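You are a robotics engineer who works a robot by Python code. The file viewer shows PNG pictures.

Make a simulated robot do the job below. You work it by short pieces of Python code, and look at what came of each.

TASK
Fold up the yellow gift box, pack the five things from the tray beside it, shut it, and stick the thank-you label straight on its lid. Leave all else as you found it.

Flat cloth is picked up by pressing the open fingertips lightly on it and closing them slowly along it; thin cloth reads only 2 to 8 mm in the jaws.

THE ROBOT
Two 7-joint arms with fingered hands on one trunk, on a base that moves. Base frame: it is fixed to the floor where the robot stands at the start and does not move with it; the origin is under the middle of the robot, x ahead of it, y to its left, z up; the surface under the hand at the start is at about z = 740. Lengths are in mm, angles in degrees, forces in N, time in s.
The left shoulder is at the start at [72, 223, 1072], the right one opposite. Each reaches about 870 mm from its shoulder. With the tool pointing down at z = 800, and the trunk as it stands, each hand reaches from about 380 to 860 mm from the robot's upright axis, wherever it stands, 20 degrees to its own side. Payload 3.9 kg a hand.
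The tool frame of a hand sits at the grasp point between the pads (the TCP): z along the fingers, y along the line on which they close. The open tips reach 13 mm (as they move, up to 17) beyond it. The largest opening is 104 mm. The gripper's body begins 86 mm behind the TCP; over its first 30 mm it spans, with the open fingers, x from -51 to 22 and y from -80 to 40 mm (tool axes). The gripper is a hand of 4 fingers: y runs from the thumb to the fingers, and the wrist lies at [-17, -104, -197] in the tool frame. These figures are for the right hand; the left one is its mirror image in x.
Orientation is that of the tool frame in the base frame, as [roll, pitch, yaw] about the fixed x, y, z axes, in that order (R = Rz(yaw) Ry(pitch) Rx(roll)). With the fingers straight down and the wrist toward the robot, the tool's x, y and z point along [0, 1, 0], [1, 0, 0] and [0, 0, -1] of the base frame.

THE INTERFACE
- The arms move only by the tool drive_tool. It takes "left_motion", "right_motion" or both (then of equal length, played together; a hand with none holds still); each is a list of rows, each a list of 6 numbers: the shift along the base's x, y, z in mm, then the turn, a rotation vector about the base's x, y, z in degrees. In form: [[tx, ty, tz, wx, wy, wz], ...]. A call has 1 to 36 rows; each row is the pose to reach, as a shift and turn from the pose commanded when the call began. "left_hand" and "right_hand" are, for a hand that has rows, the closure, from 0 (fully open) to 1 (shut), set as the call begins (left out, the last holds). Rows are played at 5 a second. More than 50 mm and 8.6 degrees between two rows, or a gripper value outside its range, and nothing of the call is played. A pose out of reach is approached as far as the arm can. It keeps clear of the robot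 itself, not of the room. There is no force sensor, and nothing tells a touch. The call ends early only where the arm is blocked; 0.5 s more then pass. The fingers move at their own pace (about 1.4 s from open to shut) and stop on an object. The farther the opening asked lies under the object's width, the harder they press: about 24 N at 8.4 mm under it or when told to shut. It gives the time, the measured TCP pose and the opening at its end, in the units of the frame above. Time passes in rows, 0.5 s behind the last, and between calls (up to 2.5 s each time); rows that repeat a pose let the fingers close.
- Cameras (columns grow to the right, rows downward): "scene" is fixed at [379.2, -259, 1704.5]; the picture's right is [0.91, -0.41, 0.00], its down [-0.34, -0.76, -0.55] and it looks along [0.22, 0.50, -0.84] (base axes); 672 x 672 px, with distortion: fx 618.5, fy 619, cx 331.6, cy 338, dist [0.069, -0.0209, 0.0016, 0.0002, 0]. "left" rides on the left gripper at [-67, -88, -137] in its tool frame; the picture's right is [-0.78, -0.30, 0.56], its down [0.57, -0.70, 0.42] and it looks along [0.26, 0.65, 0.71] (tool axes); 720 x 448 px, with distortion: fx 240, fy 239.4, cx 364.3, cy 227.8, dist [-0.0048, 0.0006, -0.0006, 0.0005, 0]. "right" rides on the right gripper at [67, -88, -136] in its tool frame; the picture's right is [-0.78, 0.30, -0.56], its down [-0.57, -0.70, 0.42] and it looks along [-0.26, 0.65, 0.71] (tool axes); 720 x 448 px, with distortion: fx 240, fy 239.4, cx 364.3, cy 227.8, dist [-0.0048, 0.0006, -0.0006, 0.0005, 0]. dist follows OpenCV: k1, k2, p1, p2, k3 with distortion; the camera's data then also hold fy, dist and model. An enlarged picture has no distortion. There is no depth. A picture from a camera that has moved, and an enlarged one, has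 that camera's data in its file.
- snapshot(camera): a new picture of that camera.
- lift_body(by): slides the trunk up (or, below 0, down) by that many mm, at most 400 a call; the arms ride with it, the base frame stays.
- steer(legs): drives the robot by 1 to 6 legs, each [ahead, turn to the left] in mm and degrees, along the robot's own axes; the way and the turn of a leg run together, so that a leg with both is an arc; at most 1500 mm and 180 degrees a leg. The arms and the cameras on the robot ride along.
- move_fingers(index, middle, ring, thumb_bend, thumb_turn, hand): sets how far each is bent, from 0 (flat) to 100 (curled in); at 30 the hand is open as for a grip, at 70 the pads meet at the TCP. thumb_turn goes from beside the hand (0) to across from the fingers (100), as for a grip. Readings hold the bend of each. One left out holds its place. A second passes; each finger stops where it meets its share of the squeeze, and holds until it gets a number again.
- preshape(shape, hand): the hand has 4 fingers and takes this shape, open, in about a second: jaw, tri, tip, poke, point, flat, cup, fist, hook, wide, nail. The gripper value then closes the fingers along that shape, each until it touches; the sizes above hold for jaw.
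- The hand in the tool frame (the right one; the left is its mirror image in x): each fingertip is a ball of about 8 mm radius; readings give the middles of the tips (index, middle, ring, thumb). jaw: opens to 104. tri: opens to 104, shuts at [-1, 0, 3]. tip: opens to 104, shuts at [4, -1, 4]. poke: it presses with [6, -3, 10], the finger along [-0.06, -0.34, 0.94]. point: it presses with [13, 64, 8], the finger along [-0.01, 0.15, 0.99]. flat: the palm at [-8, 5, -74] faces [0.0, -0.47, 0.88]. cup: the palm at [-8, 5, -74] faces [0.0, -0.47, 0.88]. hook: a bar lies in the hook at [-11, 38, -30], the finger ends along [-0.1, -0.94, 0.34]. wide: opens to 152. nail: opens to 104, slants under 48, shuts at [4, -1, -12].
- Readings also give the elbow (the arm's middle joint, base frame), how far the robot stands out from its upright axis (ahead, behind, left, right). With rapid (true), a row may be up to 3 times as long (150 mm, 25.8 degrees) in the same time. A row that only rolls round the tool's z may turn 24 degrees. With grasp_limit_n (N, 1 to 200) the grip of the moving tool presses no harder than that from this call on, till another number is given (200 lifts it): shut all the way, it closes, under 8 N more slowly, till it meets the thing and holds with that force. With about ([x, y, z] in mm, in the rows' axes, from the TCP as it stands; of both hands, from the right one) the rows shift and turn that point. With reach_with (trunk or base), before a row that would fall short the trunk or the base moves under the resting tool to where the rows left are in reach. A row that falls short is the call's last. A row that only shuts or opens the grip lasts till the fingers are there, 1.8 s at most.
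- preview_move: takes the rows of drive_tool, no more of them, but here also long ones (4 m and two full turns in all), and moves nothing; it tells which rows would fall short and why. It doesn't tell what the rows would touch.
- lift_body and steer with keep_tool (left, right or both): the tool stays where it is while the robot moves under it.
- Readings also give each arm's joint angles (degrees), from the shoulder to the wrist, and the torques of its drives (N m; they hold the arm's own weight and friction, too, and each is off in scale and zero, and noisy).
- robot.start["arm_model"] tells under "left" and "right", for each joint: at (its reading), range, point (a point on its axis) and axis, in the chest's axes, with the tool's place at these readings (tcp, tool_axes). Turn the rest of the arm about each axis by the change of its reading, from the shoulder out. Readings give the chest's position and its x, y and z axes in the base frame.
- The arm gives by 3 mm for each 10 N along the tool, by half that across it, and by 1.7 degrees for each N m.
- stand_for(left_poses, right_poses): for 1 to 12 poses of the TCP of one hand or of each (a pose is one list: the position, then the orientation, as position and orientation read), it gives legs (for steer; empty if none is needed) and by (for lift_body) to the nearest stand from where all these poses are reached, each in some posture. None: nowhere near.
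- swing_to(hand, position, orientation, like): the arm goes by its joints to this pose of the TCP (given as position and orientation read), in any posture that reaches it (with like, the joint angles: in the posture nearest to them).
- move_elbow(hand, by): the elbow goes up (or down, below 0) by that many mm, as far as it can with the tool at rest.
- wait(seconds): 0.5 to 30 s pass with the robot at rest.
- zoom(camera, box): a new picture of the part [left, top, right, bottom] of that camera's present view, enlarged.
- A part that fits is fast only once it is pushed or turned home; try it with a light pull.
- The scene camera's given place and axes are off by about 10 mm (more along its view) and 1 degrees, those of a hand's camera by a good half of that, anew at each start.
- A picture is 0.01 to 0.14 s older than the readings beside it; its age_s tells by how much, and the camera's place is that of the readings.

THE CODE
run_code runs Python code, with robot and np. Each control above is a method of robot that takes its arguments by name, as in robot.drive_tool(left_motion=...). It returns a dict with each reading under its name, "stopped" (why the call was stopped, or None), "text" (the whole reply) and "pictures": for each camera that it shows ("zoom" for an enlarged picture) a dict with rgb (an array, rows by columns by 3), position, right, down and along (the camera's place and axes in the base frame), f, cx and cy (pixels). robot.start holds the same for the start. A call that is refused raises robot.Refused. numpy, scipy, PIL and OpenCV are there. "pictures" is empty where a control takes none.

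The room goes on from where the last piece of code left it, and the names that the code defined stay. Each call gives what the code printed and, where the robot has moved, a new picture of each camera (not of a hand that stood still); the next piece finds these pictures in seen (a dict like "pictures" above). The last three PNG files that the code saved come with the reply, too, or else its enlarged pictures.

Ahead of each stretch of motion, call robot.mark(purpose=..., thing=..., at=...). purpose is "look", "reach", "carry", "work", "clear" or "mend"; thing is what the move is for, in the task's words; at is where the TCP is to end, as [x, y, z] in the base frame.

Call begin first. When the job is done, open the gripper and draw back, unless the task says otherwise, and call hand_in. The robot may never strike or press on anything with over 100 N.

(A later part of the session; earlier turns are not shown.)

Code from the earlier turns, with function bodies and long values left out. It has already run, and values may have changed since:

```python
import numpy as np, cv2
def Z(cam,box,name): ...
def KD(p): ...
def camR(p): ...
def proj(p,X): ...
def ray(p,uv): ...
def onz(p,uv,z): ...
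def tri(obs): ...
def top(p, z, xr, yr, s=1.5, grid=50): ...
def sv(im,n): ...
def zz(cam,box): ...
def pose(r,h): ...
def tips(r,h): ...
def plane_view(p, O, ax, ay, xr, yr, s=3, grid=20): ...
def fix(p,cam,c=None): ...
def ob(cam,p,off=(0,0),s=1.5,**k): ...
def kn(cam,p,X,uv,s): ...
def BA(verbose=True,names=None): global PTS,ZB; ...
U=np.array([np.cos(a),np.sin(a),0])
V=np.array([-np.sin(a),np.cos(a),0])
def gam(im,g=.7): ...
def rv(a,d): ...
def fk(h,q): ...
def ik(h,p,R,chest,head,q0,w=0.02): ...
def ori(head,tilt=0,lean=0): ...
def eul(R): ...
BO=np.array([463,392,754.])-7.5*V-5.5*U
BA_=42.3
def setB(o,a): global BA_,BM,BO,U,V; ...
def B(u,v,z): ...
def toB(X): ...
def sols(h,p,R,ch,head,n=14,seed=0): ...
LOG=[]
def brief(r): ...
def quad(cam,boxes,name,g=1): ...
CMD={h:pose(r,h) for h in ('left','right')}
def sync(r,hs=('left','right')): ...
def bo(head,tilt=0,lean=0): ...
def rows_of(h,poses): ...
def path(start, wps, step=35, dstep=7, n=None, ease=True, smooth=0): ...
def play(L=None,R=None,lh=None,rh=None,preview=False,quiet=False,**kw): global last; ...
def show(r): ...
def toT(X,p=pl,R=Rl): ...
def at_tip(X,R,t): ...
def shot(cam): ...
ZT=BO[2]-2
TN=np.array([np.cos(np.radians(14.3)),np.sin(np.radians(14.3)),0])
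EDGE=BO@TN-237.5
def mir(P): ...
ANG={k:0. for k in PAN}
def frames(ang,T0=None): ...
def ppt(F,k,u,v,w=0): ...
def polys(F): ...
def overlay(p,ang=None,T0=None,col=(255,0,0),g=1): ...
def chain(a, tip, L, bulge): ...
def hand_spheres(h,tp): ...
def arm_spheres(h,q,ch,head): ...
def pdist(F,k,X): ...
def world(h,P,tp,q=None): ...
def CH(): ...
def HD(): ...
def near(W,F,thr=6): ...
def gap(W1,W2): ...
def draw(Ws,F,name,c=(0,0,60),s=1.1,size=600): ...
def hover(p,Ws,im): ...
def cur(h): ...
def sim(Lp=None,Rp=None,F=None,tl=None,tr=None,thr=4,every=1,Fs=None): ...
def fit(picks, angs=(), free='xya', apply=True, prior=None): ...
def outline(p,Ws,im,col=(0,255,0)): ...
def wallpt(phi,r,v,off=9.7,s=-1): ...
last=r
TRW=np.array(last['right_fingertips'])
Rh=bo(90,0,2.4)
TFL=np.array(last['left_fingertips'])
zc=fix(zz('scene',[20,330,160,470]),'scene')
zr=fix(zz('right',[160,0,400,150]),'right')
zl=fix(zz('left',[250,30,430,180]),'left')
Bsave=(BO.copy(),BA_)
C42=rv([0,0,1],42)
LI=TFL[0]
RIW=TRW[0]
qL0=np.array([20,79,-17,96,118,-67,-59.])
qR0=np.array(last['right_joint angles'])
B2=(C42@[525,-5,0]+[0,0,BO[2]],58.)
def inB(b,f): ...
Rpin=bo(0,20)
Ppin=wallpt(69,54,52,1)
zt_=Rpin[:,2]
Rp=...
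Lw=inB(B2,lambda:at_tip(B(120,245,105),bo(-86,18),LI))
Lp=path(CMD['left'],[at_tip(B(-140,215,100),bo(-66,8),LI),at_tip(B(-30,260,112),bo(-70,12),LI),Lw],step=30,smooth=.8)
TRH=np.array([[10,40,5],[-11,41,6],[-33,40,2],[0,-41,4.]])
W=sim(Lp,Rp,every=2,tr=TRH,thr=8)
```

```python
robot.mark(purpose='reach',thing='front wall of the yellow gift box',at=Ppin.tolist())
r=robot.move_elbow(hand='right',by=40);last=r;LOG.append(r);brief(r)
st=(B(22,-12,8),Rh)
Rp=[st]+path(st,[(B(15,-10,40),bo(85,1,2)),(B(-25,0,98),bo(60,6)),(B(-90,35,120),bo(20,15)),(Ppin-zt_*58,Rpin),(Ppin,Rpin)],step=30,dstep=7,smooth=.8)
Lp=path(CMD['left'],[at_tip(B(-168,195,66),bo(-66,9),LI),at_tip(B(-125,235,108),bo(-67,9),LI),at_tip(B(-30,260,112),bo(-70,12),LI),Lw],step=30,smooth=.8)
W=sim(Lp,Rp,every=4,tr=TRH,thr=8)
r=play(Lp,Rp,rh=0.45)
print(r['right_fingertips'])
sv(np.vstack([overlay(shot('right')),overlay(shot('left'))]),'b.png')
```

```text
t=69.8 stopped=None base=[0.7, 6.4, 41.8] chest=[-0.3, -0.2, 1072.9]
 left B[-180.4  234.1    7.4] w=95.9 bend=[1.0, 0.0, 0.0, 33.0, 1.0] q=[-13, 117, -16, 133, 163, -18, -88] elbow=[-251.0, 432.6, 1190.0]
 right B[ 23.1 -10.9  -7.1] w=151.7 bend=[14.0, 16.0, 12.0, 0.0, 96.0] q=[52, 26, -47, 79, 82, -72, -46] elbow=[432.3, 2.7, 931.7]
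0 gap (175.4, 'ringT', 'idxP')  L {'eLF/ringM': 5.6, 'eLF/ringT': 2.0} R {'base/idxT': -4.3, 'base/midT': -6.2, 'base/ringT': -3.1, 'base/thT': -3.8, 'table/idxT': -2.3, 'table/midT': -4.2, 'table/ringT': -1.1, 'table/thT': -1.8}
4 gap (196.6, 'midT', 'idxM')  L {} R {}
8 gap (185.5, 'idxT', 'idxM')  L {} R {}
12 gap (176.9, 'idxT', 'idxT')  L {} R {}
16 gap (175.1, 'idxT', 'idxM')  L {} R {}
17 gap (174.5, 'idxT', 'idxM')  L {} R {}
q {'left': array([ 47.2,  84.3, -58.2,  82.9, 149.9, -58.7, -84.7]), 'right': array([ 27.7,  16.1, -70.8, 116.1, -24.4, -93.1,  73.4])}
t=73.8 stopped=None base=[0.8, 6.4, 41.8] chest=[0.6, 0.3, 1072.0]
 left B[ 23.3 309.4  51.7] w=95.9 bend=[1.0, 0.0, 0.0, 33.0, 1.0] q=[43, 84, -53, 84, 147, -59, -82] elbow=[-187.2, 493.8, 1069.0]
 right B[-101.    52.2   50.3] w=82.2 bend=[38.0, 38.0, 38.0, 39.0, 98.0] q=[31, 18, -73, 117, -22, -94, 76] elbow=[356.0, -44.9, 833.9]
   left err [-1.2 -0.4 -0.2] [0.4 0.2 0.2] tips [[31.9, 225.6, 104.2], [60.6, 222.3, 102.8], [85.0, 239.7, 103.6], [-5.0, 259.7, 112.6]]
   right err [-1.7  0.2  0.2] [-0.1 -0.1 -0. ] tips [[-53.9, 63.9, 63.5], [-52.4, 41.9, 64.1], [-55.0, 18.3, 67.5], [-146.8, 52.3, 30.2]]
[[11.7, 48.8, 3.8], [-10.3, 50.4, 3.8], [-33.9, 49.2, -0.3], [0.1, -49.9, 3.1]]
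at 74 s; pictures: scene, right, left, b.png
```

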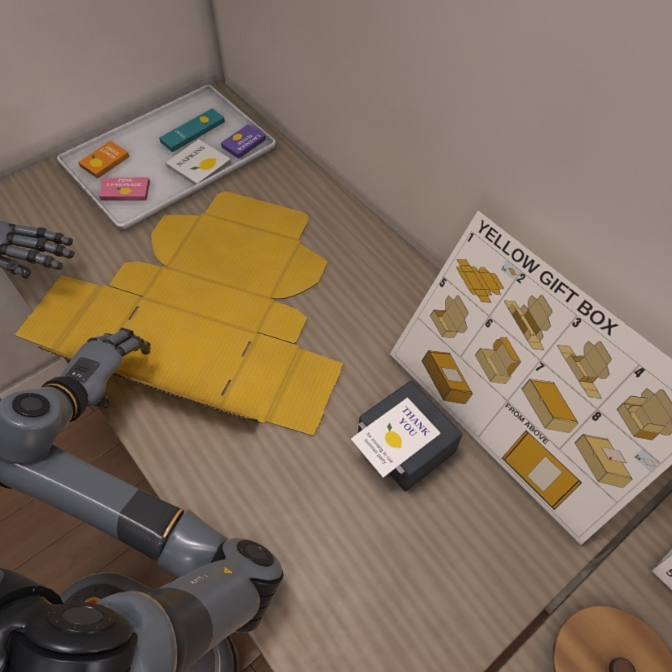

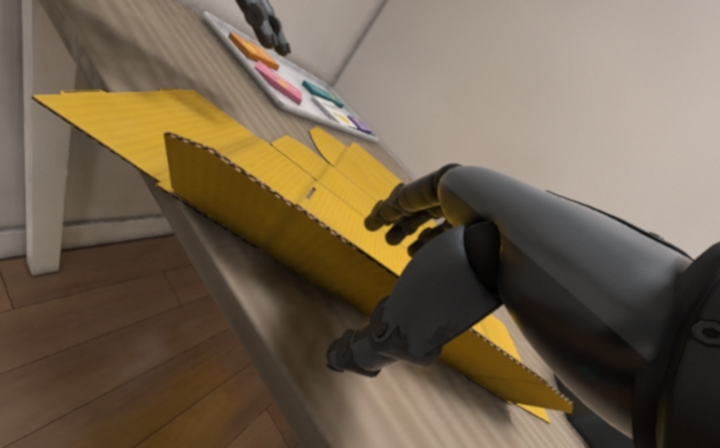

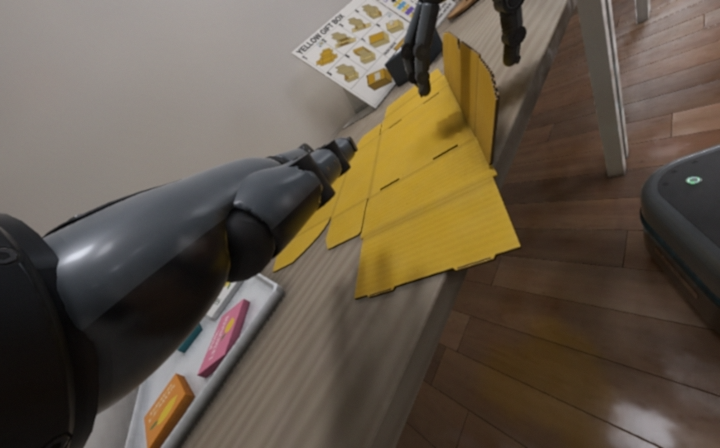

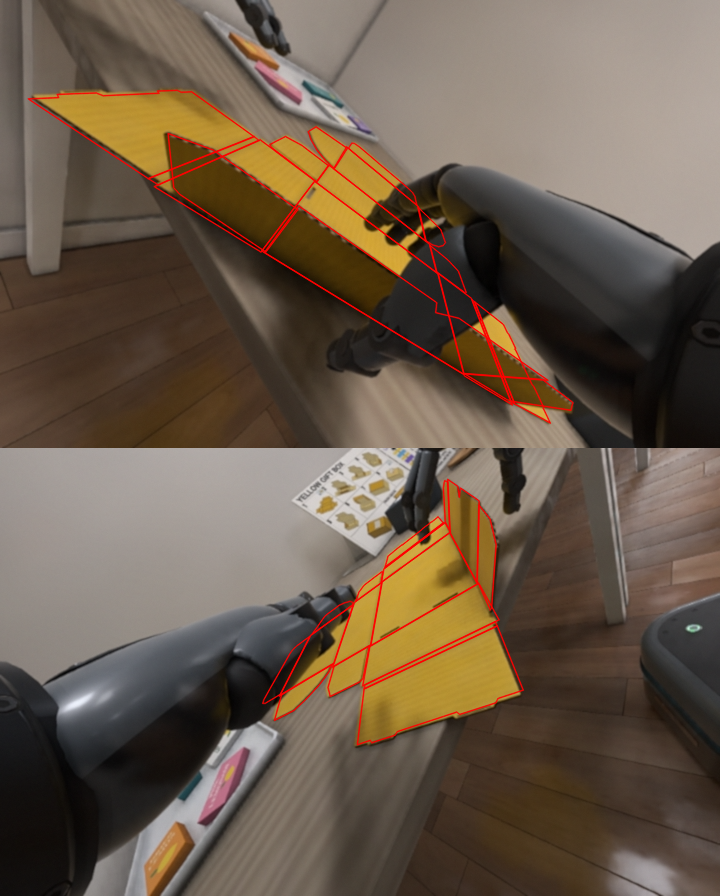

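```python
robot.mark(purpose='work',thing='yellow gift box',at=inB(B2,lambda:wallpt(69,54,52,1)+[0,0,66]).tolist())
r=play(None,[CMD['right']],rh=1,grasp_limit_n=14);print(r['right_fingertips'])
Pl=inB(B2,lambda:(wallpt(69,54,52,1)+[0,0,66],bo(0,13)))
Rp=path(CMD['right'],[(CMD['right'][0]+[0,0,18],bo(0,18)),Pl],step=12,dstep=2,smooth=1)
r=play(None,Rp)
setB(*B2)
sv(gam(zz('left',[230,20,560,320])['rgb'],.8),'a.png')
```

```text
t=77.3 stopped=None base=[0.8, 6.4, 41.8] chest=[0.6, 0.4, 1072.0]
 left B[ 23.4 309.5  51.8] w=95.9 bend=[1.0, 0.0, 0.0, 33.0, 1.0] q=[43, 84, -53, 84, 147, -59, -82] elbow=[-187.2, 493.8, 1069.0]
 right B[-101.2   52.4   50.6] w=1.4 bend=[71.0, 71.0, 71.0, 68.0, 100.0] q=[31, 18, -73, 117, -22, -94, 76] elbow=[356.0, -44.9, 833.9]
   left err [-1.2 -0.3 -0.1] [0.4 0.2 0.2] tips [[32.0, 225.7, 104.3], [60.6, 222.4, 102.9], [85.1, 239.7, 103.7], [-4.9, 259.8, 112.7]]
   right err [-1.9  0.4  0.5] [-0.2 -0.1  0.1] tips [[-95.9, 60.3, 47.9], [-95.1, 40.6, 50.5], [-96.5, 22.2, 51.0], [-111.3, 51.6, 45.8]]
[[7.9, 4.1, 4.3], [-11.8, 5.7, 2.2], [-30.2, 4.5, 1.3], [-0.7, -11.2, 1.0]]
t=79.9 stopped=None base=[0.8, 6.4, 41.8] chest=[-0.3, -0.1, 1072.7]
 left B[ 23.4 309.4  51.7] w=95.9 bend=[1.0, 0.0, 0.0, 33.0, 1.0] q=[43, 84, -53, 84, 147, -59, -82] elbow=[-187.2, 493.8, 1069.0]
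 right B[-140.7   -8.9  116.4] w=0.0 bend=[70.0, 71.0, 71.0, 68.0, 100.0] q=[27, 30, -61, 141, -4, -97, 60] elbow=[386.0, -93.9, 847.8]
   left err [-1.1 -0.4 -0.2] [0.1 0.1 0.2] tips [[32.0, 225.9, 104.7], [60.6, 222.5, 103.3], [85.1, 239.9, 104.0], [-5.0, 260.0, 112.8]]
   right err [-0.4  0.3  0.3] [ 0.1  0.2 -0.1] tips [[-135.6, -1.7, 113.2], [-133.8, -18.4, 114.6], [-131.9, -38.2, 116.8], [-150.4, -10.7, 111.9]]
at 80 s; pictures: scene, right, a.png
```

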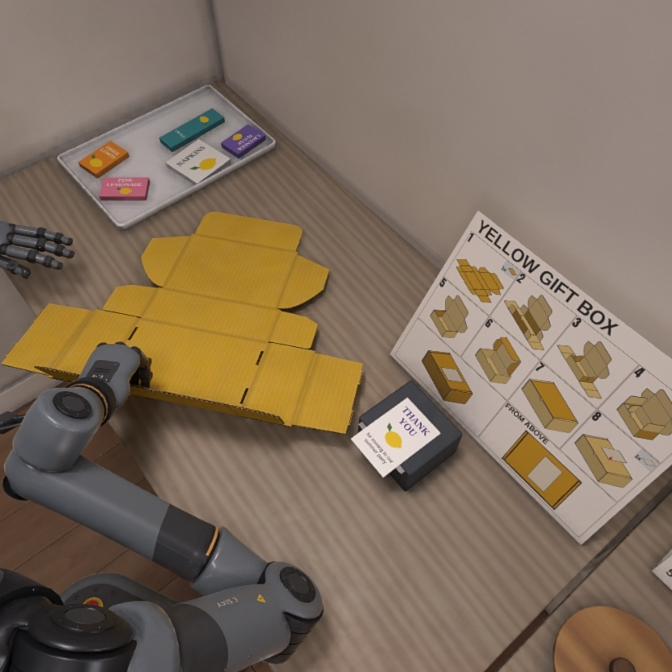

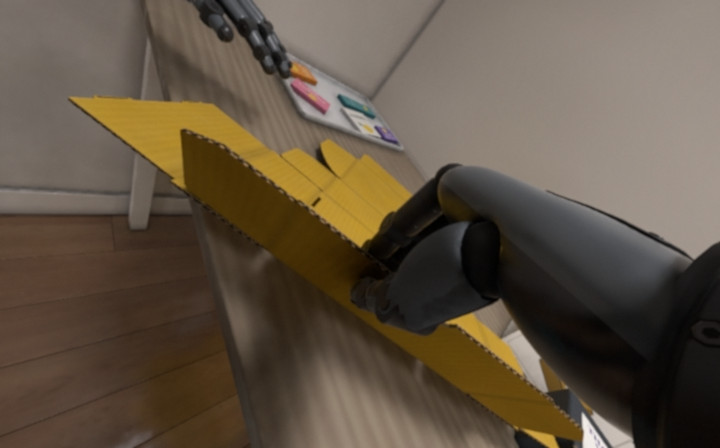

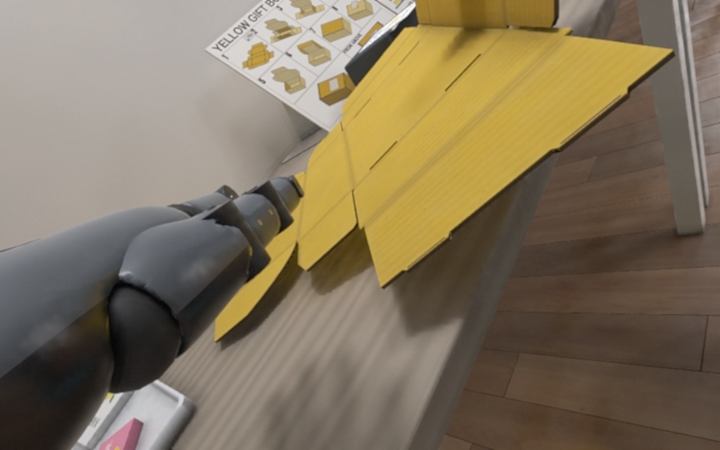

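```python
za=fix(zz('scene',[0,215,190,405]),'scene');zb=fix(zz('scene',[190,240,390,440]),'scene')
zl=fix(zz('left',[230,20,560,320]),'left');zr=fix(zz('right',[50,70,350,257]),'right')
sv(np.hstack([za['rgb'],zb['rgb']]),'a.png');sv(np.vstack([zl['rgb'],zr['rgb']]),'b.png')
```

```text
at 80 s; pictures: a.png, b.png
```

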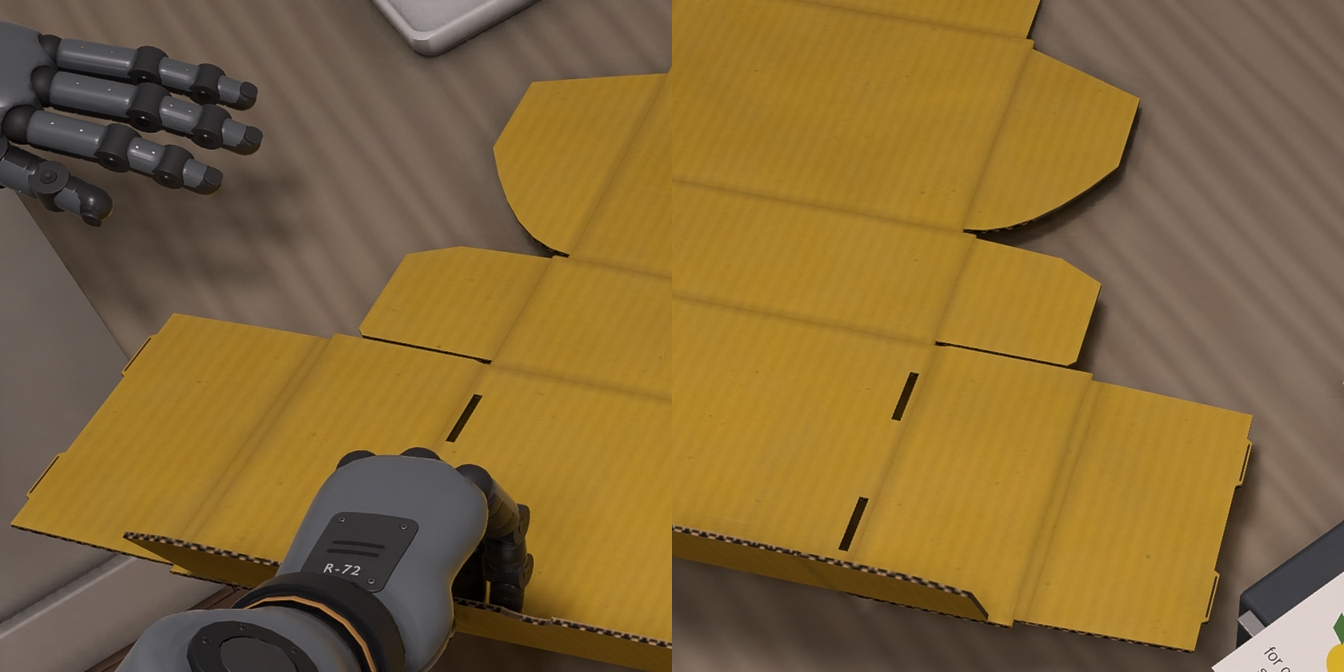

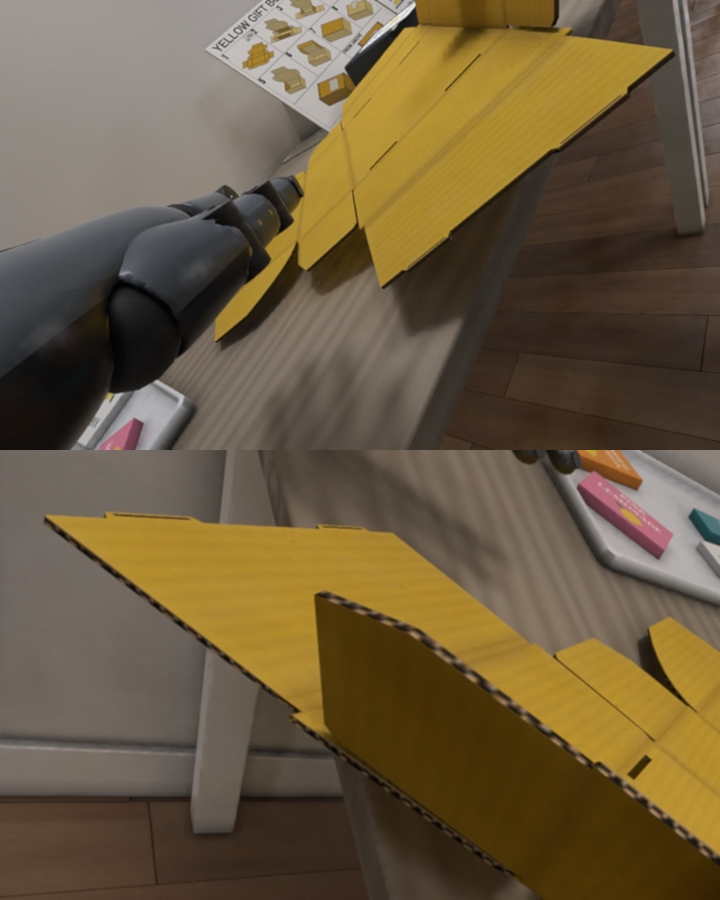

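```python
pk=[(za,'iL',73.2,287.5,174,313),(za,'iL',-73.2,287.5,10,523),(za,'sL',80.4,203,334,334),(za,'eLB',141.5,192.2,406,254),(za,'dL',283.3,181.2,532,82),(za,'dL',228.3,181.2,493,149),
(zb,'iR',73.2,-287.5,1252-672,415),(zb,'iR',-73.2,-287.5,1196-672,650),(zb,'eRB',141.5,-192.2,1101-672,285),(zb,'dR',283.3,-181.2,1139-672,98),(zb,'dR',228.3,-181.2,1119-672,165),
(zl,'iL',73.2,287.5,382,286),(zl,'iL',-73.2,287.5,673,49),(zl,'eLB',141.5,192.2,305,268),(zl,'dL',283.3,181.2,217,340),
(zr,'iL',-73.2,287.5,46,515-450),(zr,'iL',73.2,287.5,393,533-450),(zr,'eLB',141.5,192.2,593,638-450),(zr,'dL',283.3,181.2,668,617-450),(zr,'eLF',-141.5,192.2,322,593-450)]
A_,T_=fit(pk,('K','lid','F','sL','sR'),free='xyzrpa',apply=False)
F_=frames(A_,T_)
for k,u,v in [('eLB',86,192),('eLB',141,192),('K',120,100),('K',160,117),('base',79,120),('iL',73,287),('dL',228,181),('tuck',389,0),('base',-79,0),('iR',73,-287),('iR',-73,-287)]: print(k,u,v,toB(ppt(F_,k,u,v)))
```

```text
shift [-13.2  -7.   49.5   0.5  10.3  -5.3] {'K': np.float64(3.0), 'lid': np.float64(0.9), 'F': np.float64(64.3), 'sL': np.float64(-0.2), 'sR': np.float64(-0.3)} res mm [0.3 0.5 0.9 0.5 0.5 1.2 0.4 1.4 1.2 0.5 1.2 1.5 1.8 0.8 2.5 2.5 3.  1.7 2.3 0.5]
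eLB 86 192 [ 88.7 176.4  34.6]
eLB 141 192 [143.1 171.4  27.6]
K 120 100 [113.9  81.7  30.2]
K 160 117 [154.9  95.   25.1]
base 79 120 [ 75.2 105.4  35.4]
iL 73 287 [ 84.6 272.2  36. ]
dL 228 181 [228.1 152.5  17.5]
tuck 389 0 [370.8 -42.4  -0.7]
base -79 0 [-90.6   0.1  63.7]
iR 73 -287 [  31.8 -299.4   35.4]
iR -73 -287 [-111.2 -286.2   61.6]
at 80 s; pictures: none, as the robot has not moved
```

```python
setB(B(-12.5,-7,0),BA_-5.3);print(BA_,EDGE-BO@TN,TN@BM)
Ri=bo(-90,19)
Lp=path(CMD['left'],[at_tip(B(124,235,55),bo(-88,19),LI),at_tip(B(124,215,13),Ri,LI),at_tip(B(124,90,11),Ri,LI)],step=22,smooth=.7)
W=sim(Lp,None,F=F_,thr=8,tl=TFL)
play(Lp,preview=True)
draw([W['left'],W['right']],F_,'a.png',c=(80,150,60),s=1.1)
```

```text
52.7 -153.35370785284476 [ 0.8 -0.6  0. ]
0 gap (248.8, 'upper', 'cam')  L {}
1 gap (244.1, 'upper', 'cam')  L {}
2 gap (237.7, 'upper', 'cam')  L {}
3 gap (231.2, 'upper', 'cam')  L {}
4 gap (226.6, 'upper', 'cam')  L {}
5 gap (222.4, 'upper', 'cam')  L {}
6 gap (220.3, 'upper', 'cam')  L {'eLB/idxT': 6.9, 'eLB/midT': 7.2, 'table/idxT': 7.0, 'table/midT': 6.0}
7 gap (219.0, 'upper', 'cam')  L {'eLB/idxM': -4.8, 'eLB/idxT': -3.6, 'eLB/midM': 0.4, 'eLB/midT': 0.4, 'table/idxT': 6.7, 'table/midT': 5.6}
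8 gap (217.3, 'upper', 'cam')  L {'eLB/idxP': -6.0, 'eLB/idxM': -8.7, 'eLB/idxT': -3.2, 'eLB/midP': -0.6, 'eLB/midM': -5.5, 'eLB/midT': -2.6, 'eLB/thT': 5.7, 'dL/ringM': 6.0, 'dL/ringT': -1.9, 'table/idxT': 6.4, 'table/midT': 5.3}
9 gap (215.3, 'upper', 'cam')  L {'K/midT': 6.9, 'eLB/idxP': -6.3, 'eLB/idxM': -9.0, 'eLB/idxT': -2.9, 'eLB/midP': -8.4, 'eLB/midM': -9.7, 'eLB/midT': -2.3, 'eLB/thM': 3.8, 'eLB/thT': -0.2, 'dL/ringM': -8.6, 'dL/ringT': -8.6, 'table/idxT': 6.0, 'table/midT': 5.0}
10 gap (213.0, 'upper', 'cam')  L {'K/idxM': 2.6, 'K/idxT': 2.5, 'K/midM': -1.0, 'K/midT': -1.0, 'lid/midM': 7.0, 'lid/midT': 4.3, 'lid/ringT': -1.2, 'eLB/idxP': -6.6, 'eLB/idxM': -9.3, 'eLB/idxT': -2.6, 'eLB/midP': -8.8, 'eLB/midM': -9.4, 'eLB/midT': -2.0, 'eLB/thM': -5.7, 'eLB/thT': -3.4, 'dL/midM': 3.6, 'dL/midT': 3.7, 'dL/ringP': -1.9, 'dL/ringM': -9.9, 'dL/ringT': -8.3, 'table/idxT': 5.7, 'table/midT': 4.6}
11 gap (208.1, 'thT', 'idxT')  L {'K/idxP': 6.4, 'K/idxM': -5.1, 'K/idxT': -2.4, 'K/midP': 4.0, 'K/midM': -5.7, 'K/midT': -1.7, 'lid/midM': -0.9, 'lid/midT': 0.0, 'lid/ringM': -6.3, 'lid/ringT': -6.3, 'eLB/idxP': -6.8, 'eLB/idxM': -9.5, 'eLB/idxT': -0.5, 'eLB/midP': -9.0, 'eLB/midM': -9.1, 'eLB/midT': 4.4, 'eLB/thB': -7.1, 'eLB/thM': -8.9, 'eLB/thT': -3.2, 'eLB/palm': 1.1, 'dL/midP': 4.4, 'dL/midM': 1.4, 'dL/midT': 2.1, 'dL/ringP': -4.0, 'dL/ringM': -9.6, 'dL/ringT': -8.0, 'table/idxT': 5.4, 'table/midT': 4.4}
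12 gap (205.2, 'thT', 'idxT')  L {'K/idxP': -1.6, 'K/idxM': -7.8, 'K/idxT': -2.2, 'K/midP': -4.3, 'K/midM': -9.0, 'K/midT': -1.6, 'lid/midP': 6.8, 'lid/midM': -2.3, 'lid/midT': 0.1, 'lid/ringM': -9.5, 'lid/ringT': -7.9, 'eLB/idxP': -7.0, 'eLB/idxM': -9.7, 'eLB/idxT': 6.0, 'eLB/midP': -9.1, 'eLB/midM': -9.1, 'eLB/thB': -10.9, 'eLB/thM': -9.8, 'eLB/thT': -3.1, 'eLB/palm': 0.7, 'dL/midP': 2.3, 'dL/midM': 0.3, 'dL/midT': 5.7, 'dL/ringP': -4.1, 'dL/ringM': -9.5, 'dL/ringT': -5.5, 'table/idxT': 5.3, 'table/midT': 4.2}
q {'left': array([ 52. ,  53.6, -60.3,  68. , 134.6, -54.9, -83. ]), 'right': array([ 27.4,  29.6, -61.1, 140.5,  -4.6, -97.2,  59.8])}
every row is in reach
left fingertips at the last pose, as now bent (base frame): [[397.0, 487.0, 754.0], [423.0, 501.0, 752.0], [432.0, 529.0, 753.0], [347.0, 493.0, 761.0]]
at 80 s; pictures: scene, a.png
```

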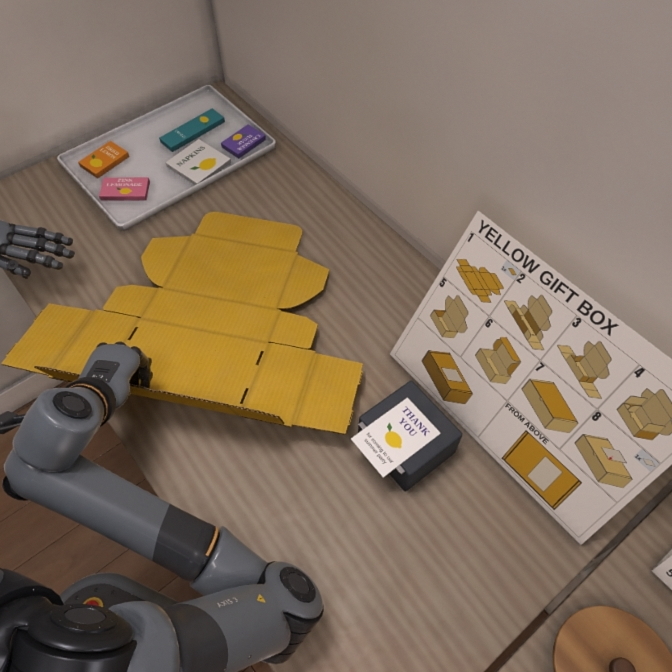

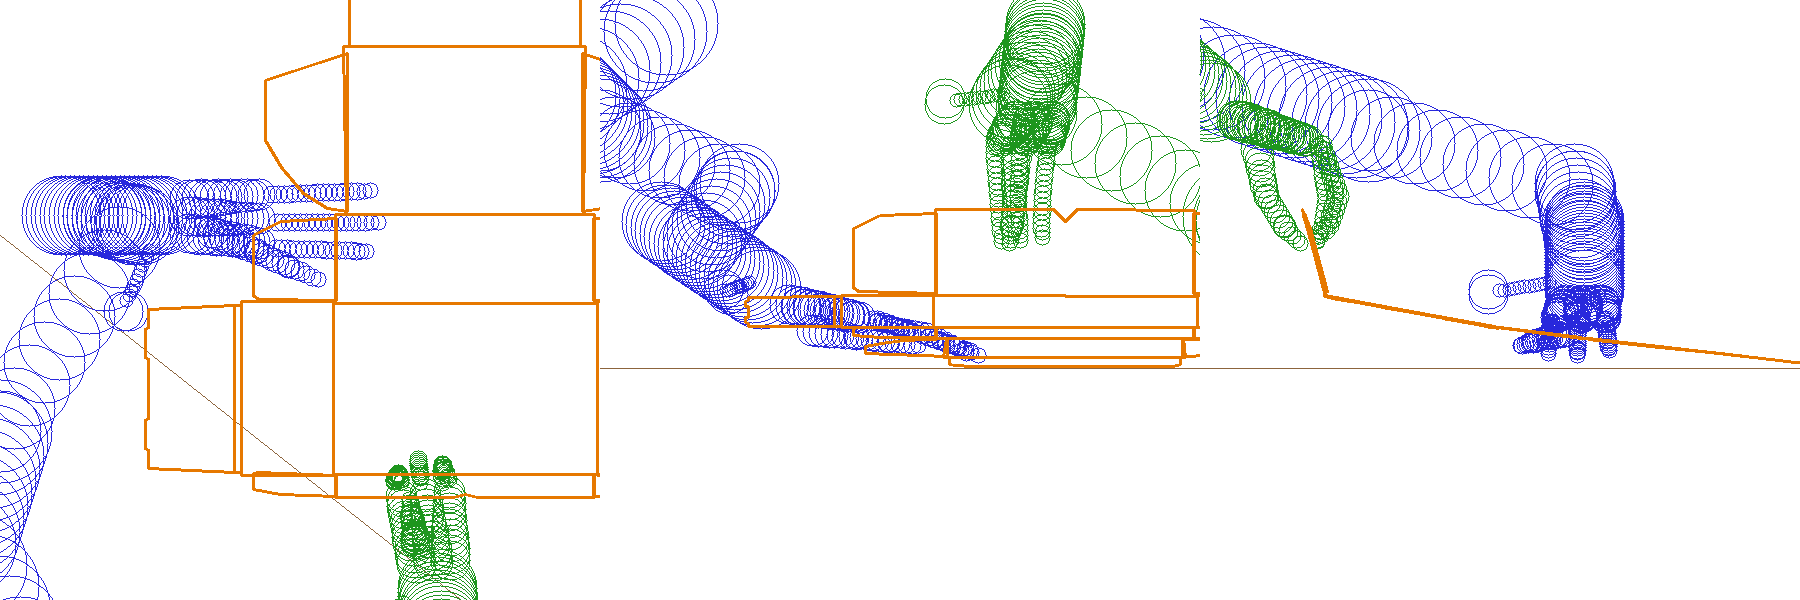

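```python
Ri=bo(-90,21)
Lp=path(CMD['left'],[at_tip(B(124,235,55),bo(-88,20),LI),at_tip(B(124,215,12),Ri,LI),at_tip(B(124,90,10),Ri,LI)],step=20,smooth=.7)
robot.mark(purpose='reach',thing='back wall of the yellow gift box',at=Lp[-1][0].tolist())
r=play(Lp)
za=fix(zz('scene',[0,215,190,405]),'scene');zb=fix(zz('scene',[190,240,390,440]),'scene')
sv(np.hstack([overlay(za,A_,T_),overlay(zb,A_,T_)]),'a.png');sv(zz('right',[50,40,420,270])['rgb'],'b.png')
```

```text
t=83.0 stopped=None base=[0.8, 6.4, 41.8] chest=[0.1, 0.5, 1072.2]
 left B[140.7 168.5 -47.7] w=95.9 bend=[1.0, 0.0, 0.0, 33.0, 1.0] q=[51, 52, -58, 66, 135, -56, -85] elbow=[-53.9, 493.4, 981.9]
 right B[-91.7  50.5 115.8] w=0.8 bend=[70.0, 71.0, 72.0, 68.0, 100.0] q=[27, 29, -61, 141, -4, -98, 60] elbow=[388.0, -97.1, 845.9]
   left err [ 1.  -1.  -0.4] [0.2 0.1 0.1] tips [[125.2, 88.8, 9.4], [151.6, 76.1, 8.4], [180.1, 87.2, 8.8], [99.5, 132.3, 15.3]]
   right err [ 0.2 -0.3 -0.3] [ 0.2  0.1 -0.2] tips [[-86.3, 59.3, 114.1], [-86.1, 40.2, 114.0], [-89.0, 22.0, 115.7], [-101.7, 51.0, 111.4]]
at 83 s; pictures: scene, left, a.png, b.png
```

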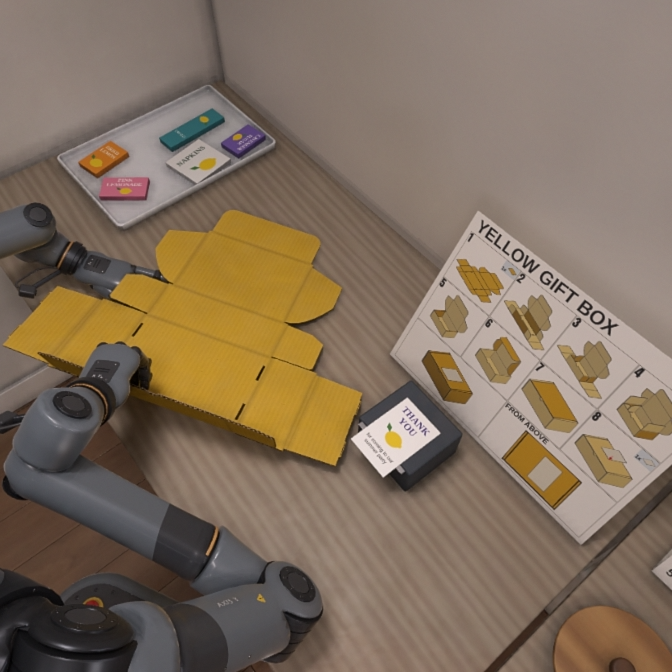

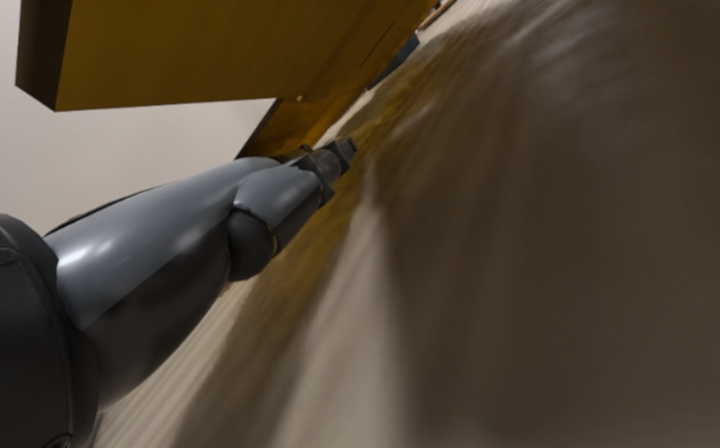

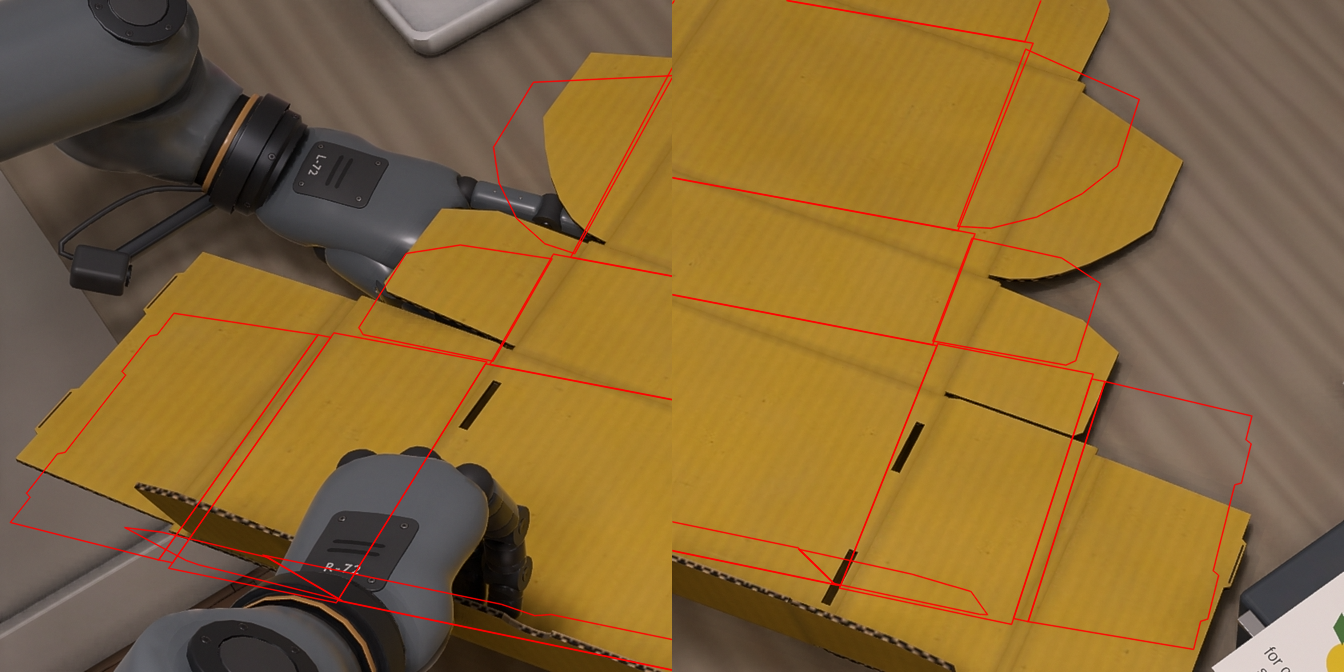

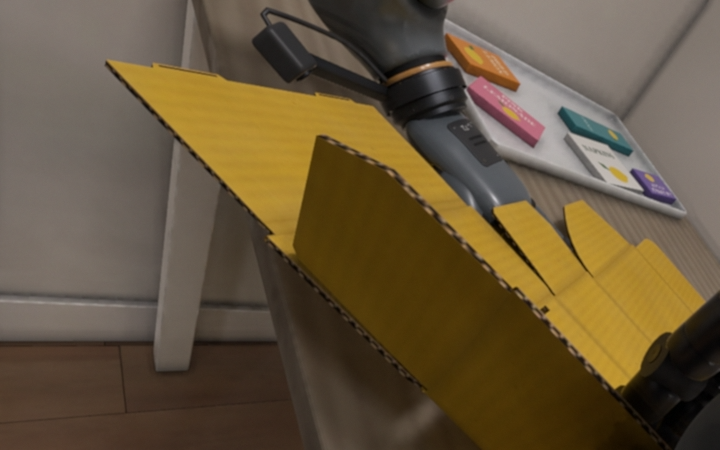

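```python
zr=fix(zz('right',[50,40,420,270]),'right')
pk=[(za,'iL',73.2,287.5,203,252),(za,'iL',-73.2,287.5,15,460),(za,'sL',80.4,203,362,296),(za,'eLB',141.5,192.2,441,209),(za,'dL',283.3,181.2,591,52),(za,'dL',228.3,181.2,543,116),
(zb,'iR',73.2,-287.5,1250-672,514),(zb,'sR',80.4,-203,1097-672,448),(zb,'eRB',141.5,-192.2,1118-672,353),(zb,'dR',283.3,-181.2,1183-672,161),(zb,'dR',228.3,-181.2,1153-672,230),
(zr,'iL',-73.2,287.5,107,60),(zr,'iL',73.2,287.5,366,98),(zr,'eLB',141.5,192.2,525,200),(zr,'dL',283.3,181.2,581,200),(zr,'eLF',-141.5,192.2,321,136)]
A_,T_=fit(pk,('K','F','eLB','sL'),free='xyzrpa',apply=False)
F_=frames(A_,T_)
for k,u,v in [('eLB',86,192),('eLB',141,192),('K',120,117),('K',160,117),('base',79,120),('sL',80,203),('iL',73,287),('dL',228,181),('tuck',389,-90),('base',-79,0),('iR',73,-287),('iR',-73,-287)]: print(k,u,v,toB(ppt(F_,k,u,v)))
print(near(cur('left'),F_,15)); print((tips(last,'left')-F_['K'][1])@F_['K'][0])
```

```text
shift [-10.2  -4.7  46.9   5.7   8.3  -6. ] {'K': np.float64(3.3), 'F': np.float64(70.0), 'eLB': np.float64(6.5), 'sL': np.float64(-0.1)} res mm [0.7 1.4 1.1 0.6 0.4 0.5 0.2 0.8 0.3 1.1 1.4 1.2 7.  0.8 1.2 0.4]
eLB 86 192 [ 96.6 175.5  60.5]
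eLB 141 192 [151.  169.8  55.4]
K 120 117 [121.2  99.1  42.1]
K 160 117 [160.8  95.   38.4]
base 79 120 [ 81.  106.3  46.2]
sL 80 203 [ 91.2 188.4  53.5]
iL 73 287 [ 93.7 272.2  62. ]
dL 228 181 [235.3 151.3  38.1]
tuck 389 -90 [ 364.5 -133.5   -1.7]
base -79 0 [-87.9   3.   58.7]
iR 73 -287 [  29.5 -295.8    9.6]
iR -73 -287 [-114.1 -281.6   31.4]
{'K/idxM': 11.5, 'K/idxT': 12.5, 'K/midM': 12.4, 'K/midT': 13.4, 'eLB/idxP': 7.4, 'eLB/idxM': 7.4, 'eLB/idxT': 12.5, 'eLB/midP': 5.7, 'eLB/midM': 10.4, 'eLB/midT': 13.6, 'eLB/ringP': 14.5, 'eLB/palm': 6.1, 'dL/ringP': 5.5, 'dL/ringM': 5.5, 'dL/ringT': 10.9, 'iL/cam': 9.5, 'table/idxM': 11.4, 'table/idxT': 3.7, 'table/midM': 7.6, 'table/midT': 2.7, 'table/ringM': 8.6, 'table/ringT': 3.1, 'table/thB': 11.4, 'table/thM': 9.3, 'table/thT': 9.5}
[[128.  104.2 -31.1]
 [155.6  94.6 -28.7]
 [182.6 108.7 -27. ]
 [ 97.5 145.  -31.7]]
at 83 s; pictures: 175_zoom.png
```

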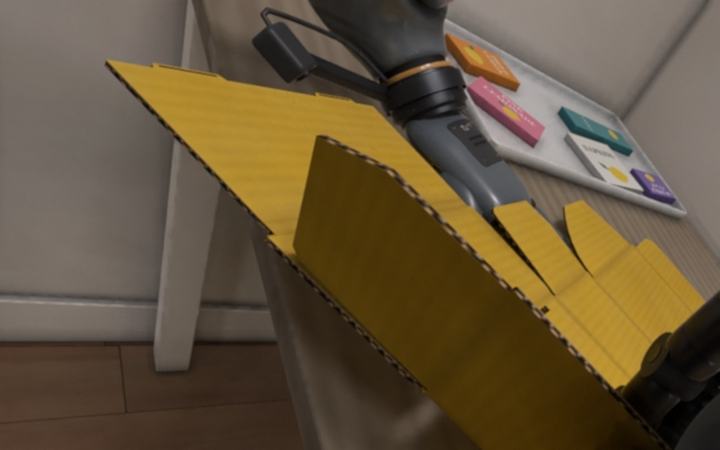

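```python
p0,R0=CMD['right']
Rend=(p0+[0,0,-66]-9*U+4*V,bo(5.3+3,20))
Rp=path(CMD['right'],[Rend],n=9)
Lp=[CMD['left']]*2+path(CMD['left'],[at_tip(B(136,76,10),Ri,LI)],n=7)
robot.mark(purpose='carry',thing='yellow gift box',at=Rend[0].tolist())
r=play(Lp,Rp)
za=fix(zz('scene',[0,215,190,405]),'scene');zb=fix(zz('scene',[190,260,390,460]),'scene');zr=fix(zz('right',[0,20,370,250]),'right')
sv(np.hstack([za['rgb'],zb['rgb']]),'a.png');sv(zr['rgb'],'b.png')
```

```text
t=85.3 stopped=None base=[0.8, 6.4, 41.8] chest=[0.1, 0.6, 1072.2]
 left B[151.2 156.3 -48.1] w=0.0 bend=[0.0, 0.0, 0.0, 33.0, 1.0] q=[52, 48, -58, 61, 134, -57, -85] elbow=[-35.4, 490.0, 974.6]
 right B[-102.    54.3   50.2] w=0.7 bend=[70.0, 71.0, 72.0, 68.0, 100.0] q=[19, 38, -70, 136, -21, -78, 66] elbow=[383.9, -161.0, 845.5]
   left err [-0.5  0.8 -0.8] [0.  0.  0.1] tips [[133.2, 76.5, 9.0], [162.1, 64.1, 8.3], [190.6, 75.2, 8.8], [109.9, 120.4, 14.9]]
   right err [-1.1 -0.4  0.1] [0.2 0.2 0.1] tips [[-96.9, 63.5, 49.2], [-95.6, 44.3, 50.8], [-97.6, 26.1, 50.2], [-111.3, 54.4, 44.6]]
at 85 s; pictures: scene, right, left, a.png, b.png
```

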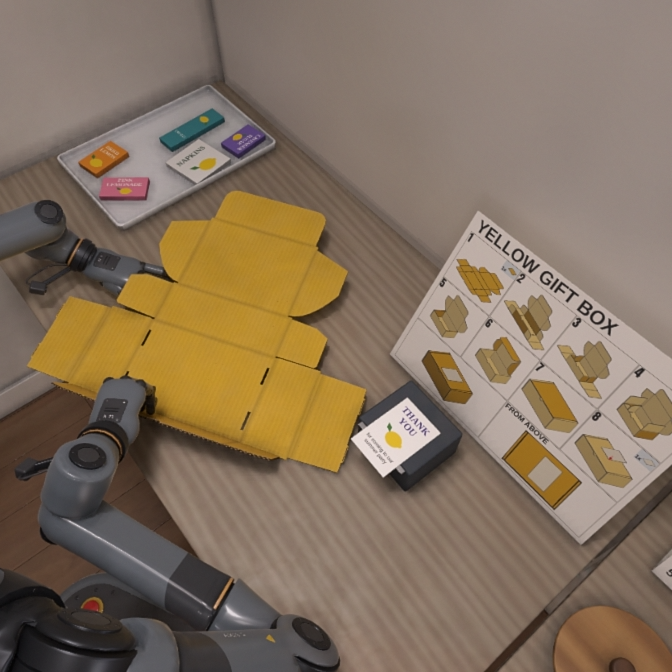

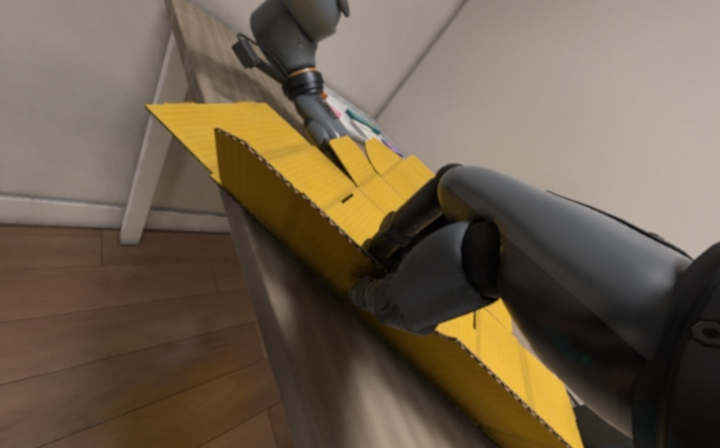

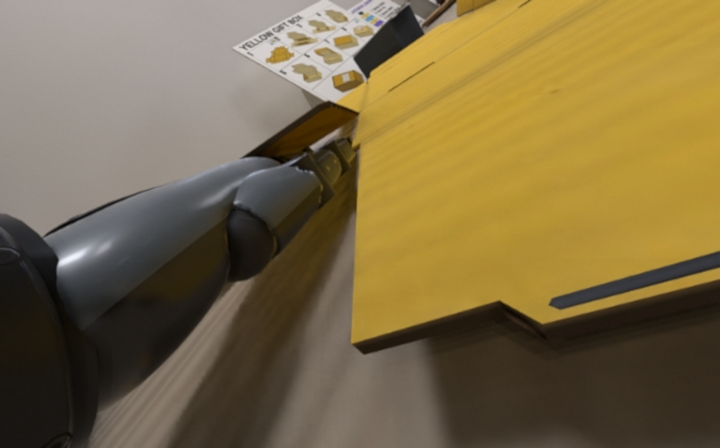

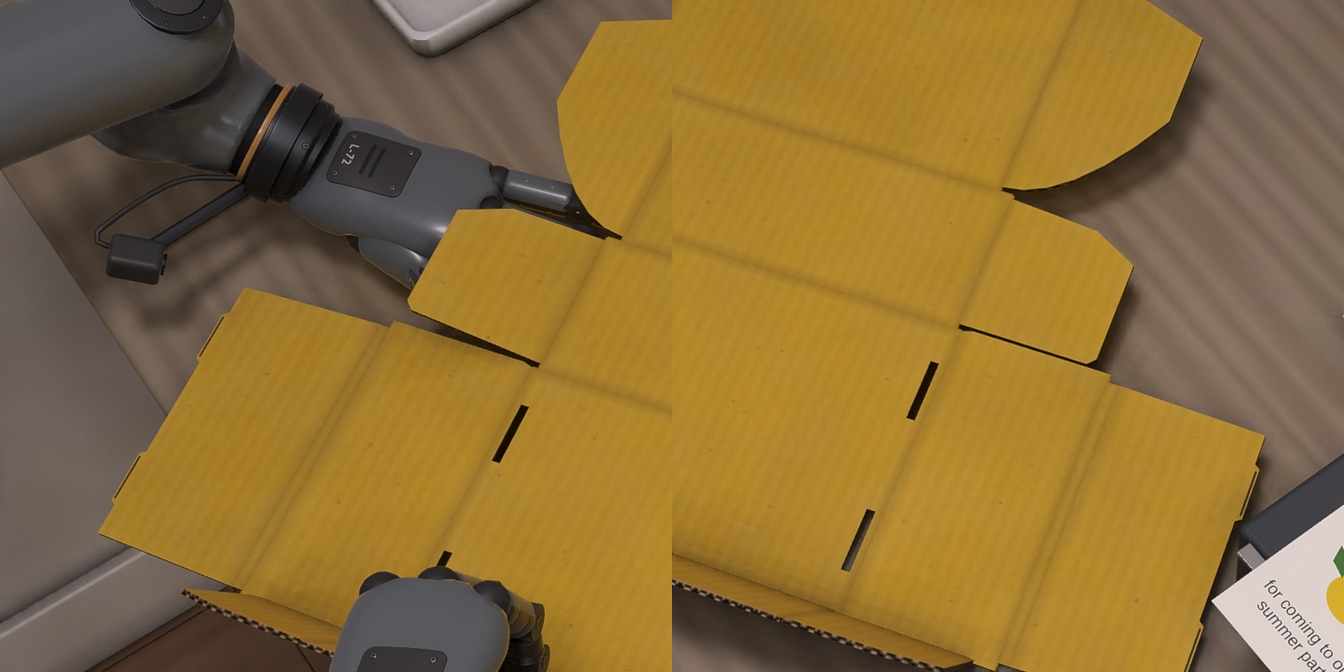

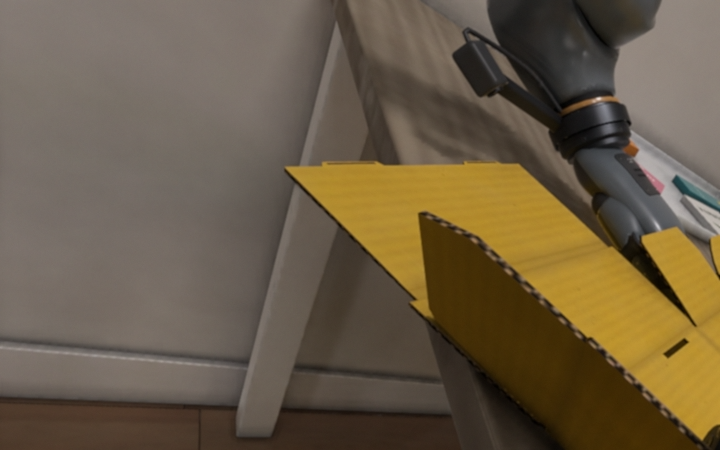

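```python
pk=[(za,'iL',73.2,287.5,244,288),(za,'iL',-73.2,287.5,99,533),(za,'sL',80.4,203,394,322),(za,'eLB',141.5,192.2,457,210),(za,'dL',283.3,181.2,601,22),(za,'dL',228.3,181.2,556,101),(za,'base',58.4,116.3,521,405),(za,'eLF',-141.5,192.2,185,591),
(zb,'iR',73.2,-287.5,1265-672,436),(zb,'sR',80.4,-203,1110-672,374),(zb,'eRB',141.5,-192.2,1134-672,265),(zb,'dR',283.3,-181.2,1203-672,38),(zb,'dR',228.3,-181.2,1170-672,121),(zb,'base',58.4,-116.3,938-672,364),(zb,'base',-58.4,-116.3,850-672,572),
(zr,'iL',-73.2,287.5,286,167),(zr,'iL',73.2,287.5,519,164),(zr,'eLB',141.5,192.2,676,228),(zr,'eLF',-141.5,192.2,423,212),(shot('left'),'iL',73.2,287.5,351,343)]
A_,T_=fit(pk,('K','F','eLB','sL','dL','lid'),free='xyzrpa',apply=False)
F_=frames(A_,T_)
for k,u,v in [('eLB',141,192),('K',160,117),('base',79,120),('base',79,-120),('base',-79,120),('base',-79,-120),('iL',73,287),('tuck',389,0),('iR',-73,-287)]: print(k,u,v,toB(ppt(F_,k,u,v)))
print(near(cur('left'),F_,10)); print((tips(last,'left')-F_['K'][1])@F_['K'][0])
```

```text
shift [-6.4 -9.1 12.6 -0.6 -8.3 -7.2] {'K': np.float64(0.3), 'F': np.float64(70.7), 'eLB': np.float64(15.5), 'sL': np.float64(0.3), 'dL': np.float64(1.8), 'lid': np.float64(-0.5)} res mm [0.5 0.7 0.7 0.8 0.4 0.4 0.8 1.  0.5 1.1 0.5 0.5 0.7 1.  0.7 1.2 0.8 0.6 0.7 1.2]
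eLB 141 192 [152.8 161.6  53. ]
K 160 117 [165.3  87.1  36.1]
base 79 120 [ 86.2 100.1  24. ]
base 79 -120 [  56.2 -138.    24.1]
base -79 120 [-68.9 119.7   1.1]
base -79 -120 [ -98.9 -118.4    1.3]
iL 73 287 [101.1 266.6  23.9]
tuck 389 0 [375.6 -57.4  68.4]
iR -73 -287 [-114.  -284.8    2.2]
{'K/idxM': 1.2, 'K/idxT': 2.8, 'K/midM': 7.6, 'K/midT': 9.9, 'eLB/idxP': -1.2, 'eLB/idxM': -1.2, 'eLB/idxT': 2.9, 'eLB/midP': 4.5, 'eLB/midM': 6.8, 'eLB/thT': 8.7, 'eLB/palm': -0.0, 'dL/ringP': 4.6, 'dL/ringM': 4.6, 'table/idxT': 3.3, 'table/midM': 7.5, 'table/midT': 2.6, 'table/ringM': 8.5, 'table/ringT': 3.1, 'table/thM': 8.8, 'table/thT': 9.1}
[[125.7 102.5 -22.2]
 [155.5  93.8 -27.4]
 [182.2 108.3 -31. ]
 [ 98.4 143.1 -12. ]]
at 85 s; pictures: none, as the robot has not moved
```

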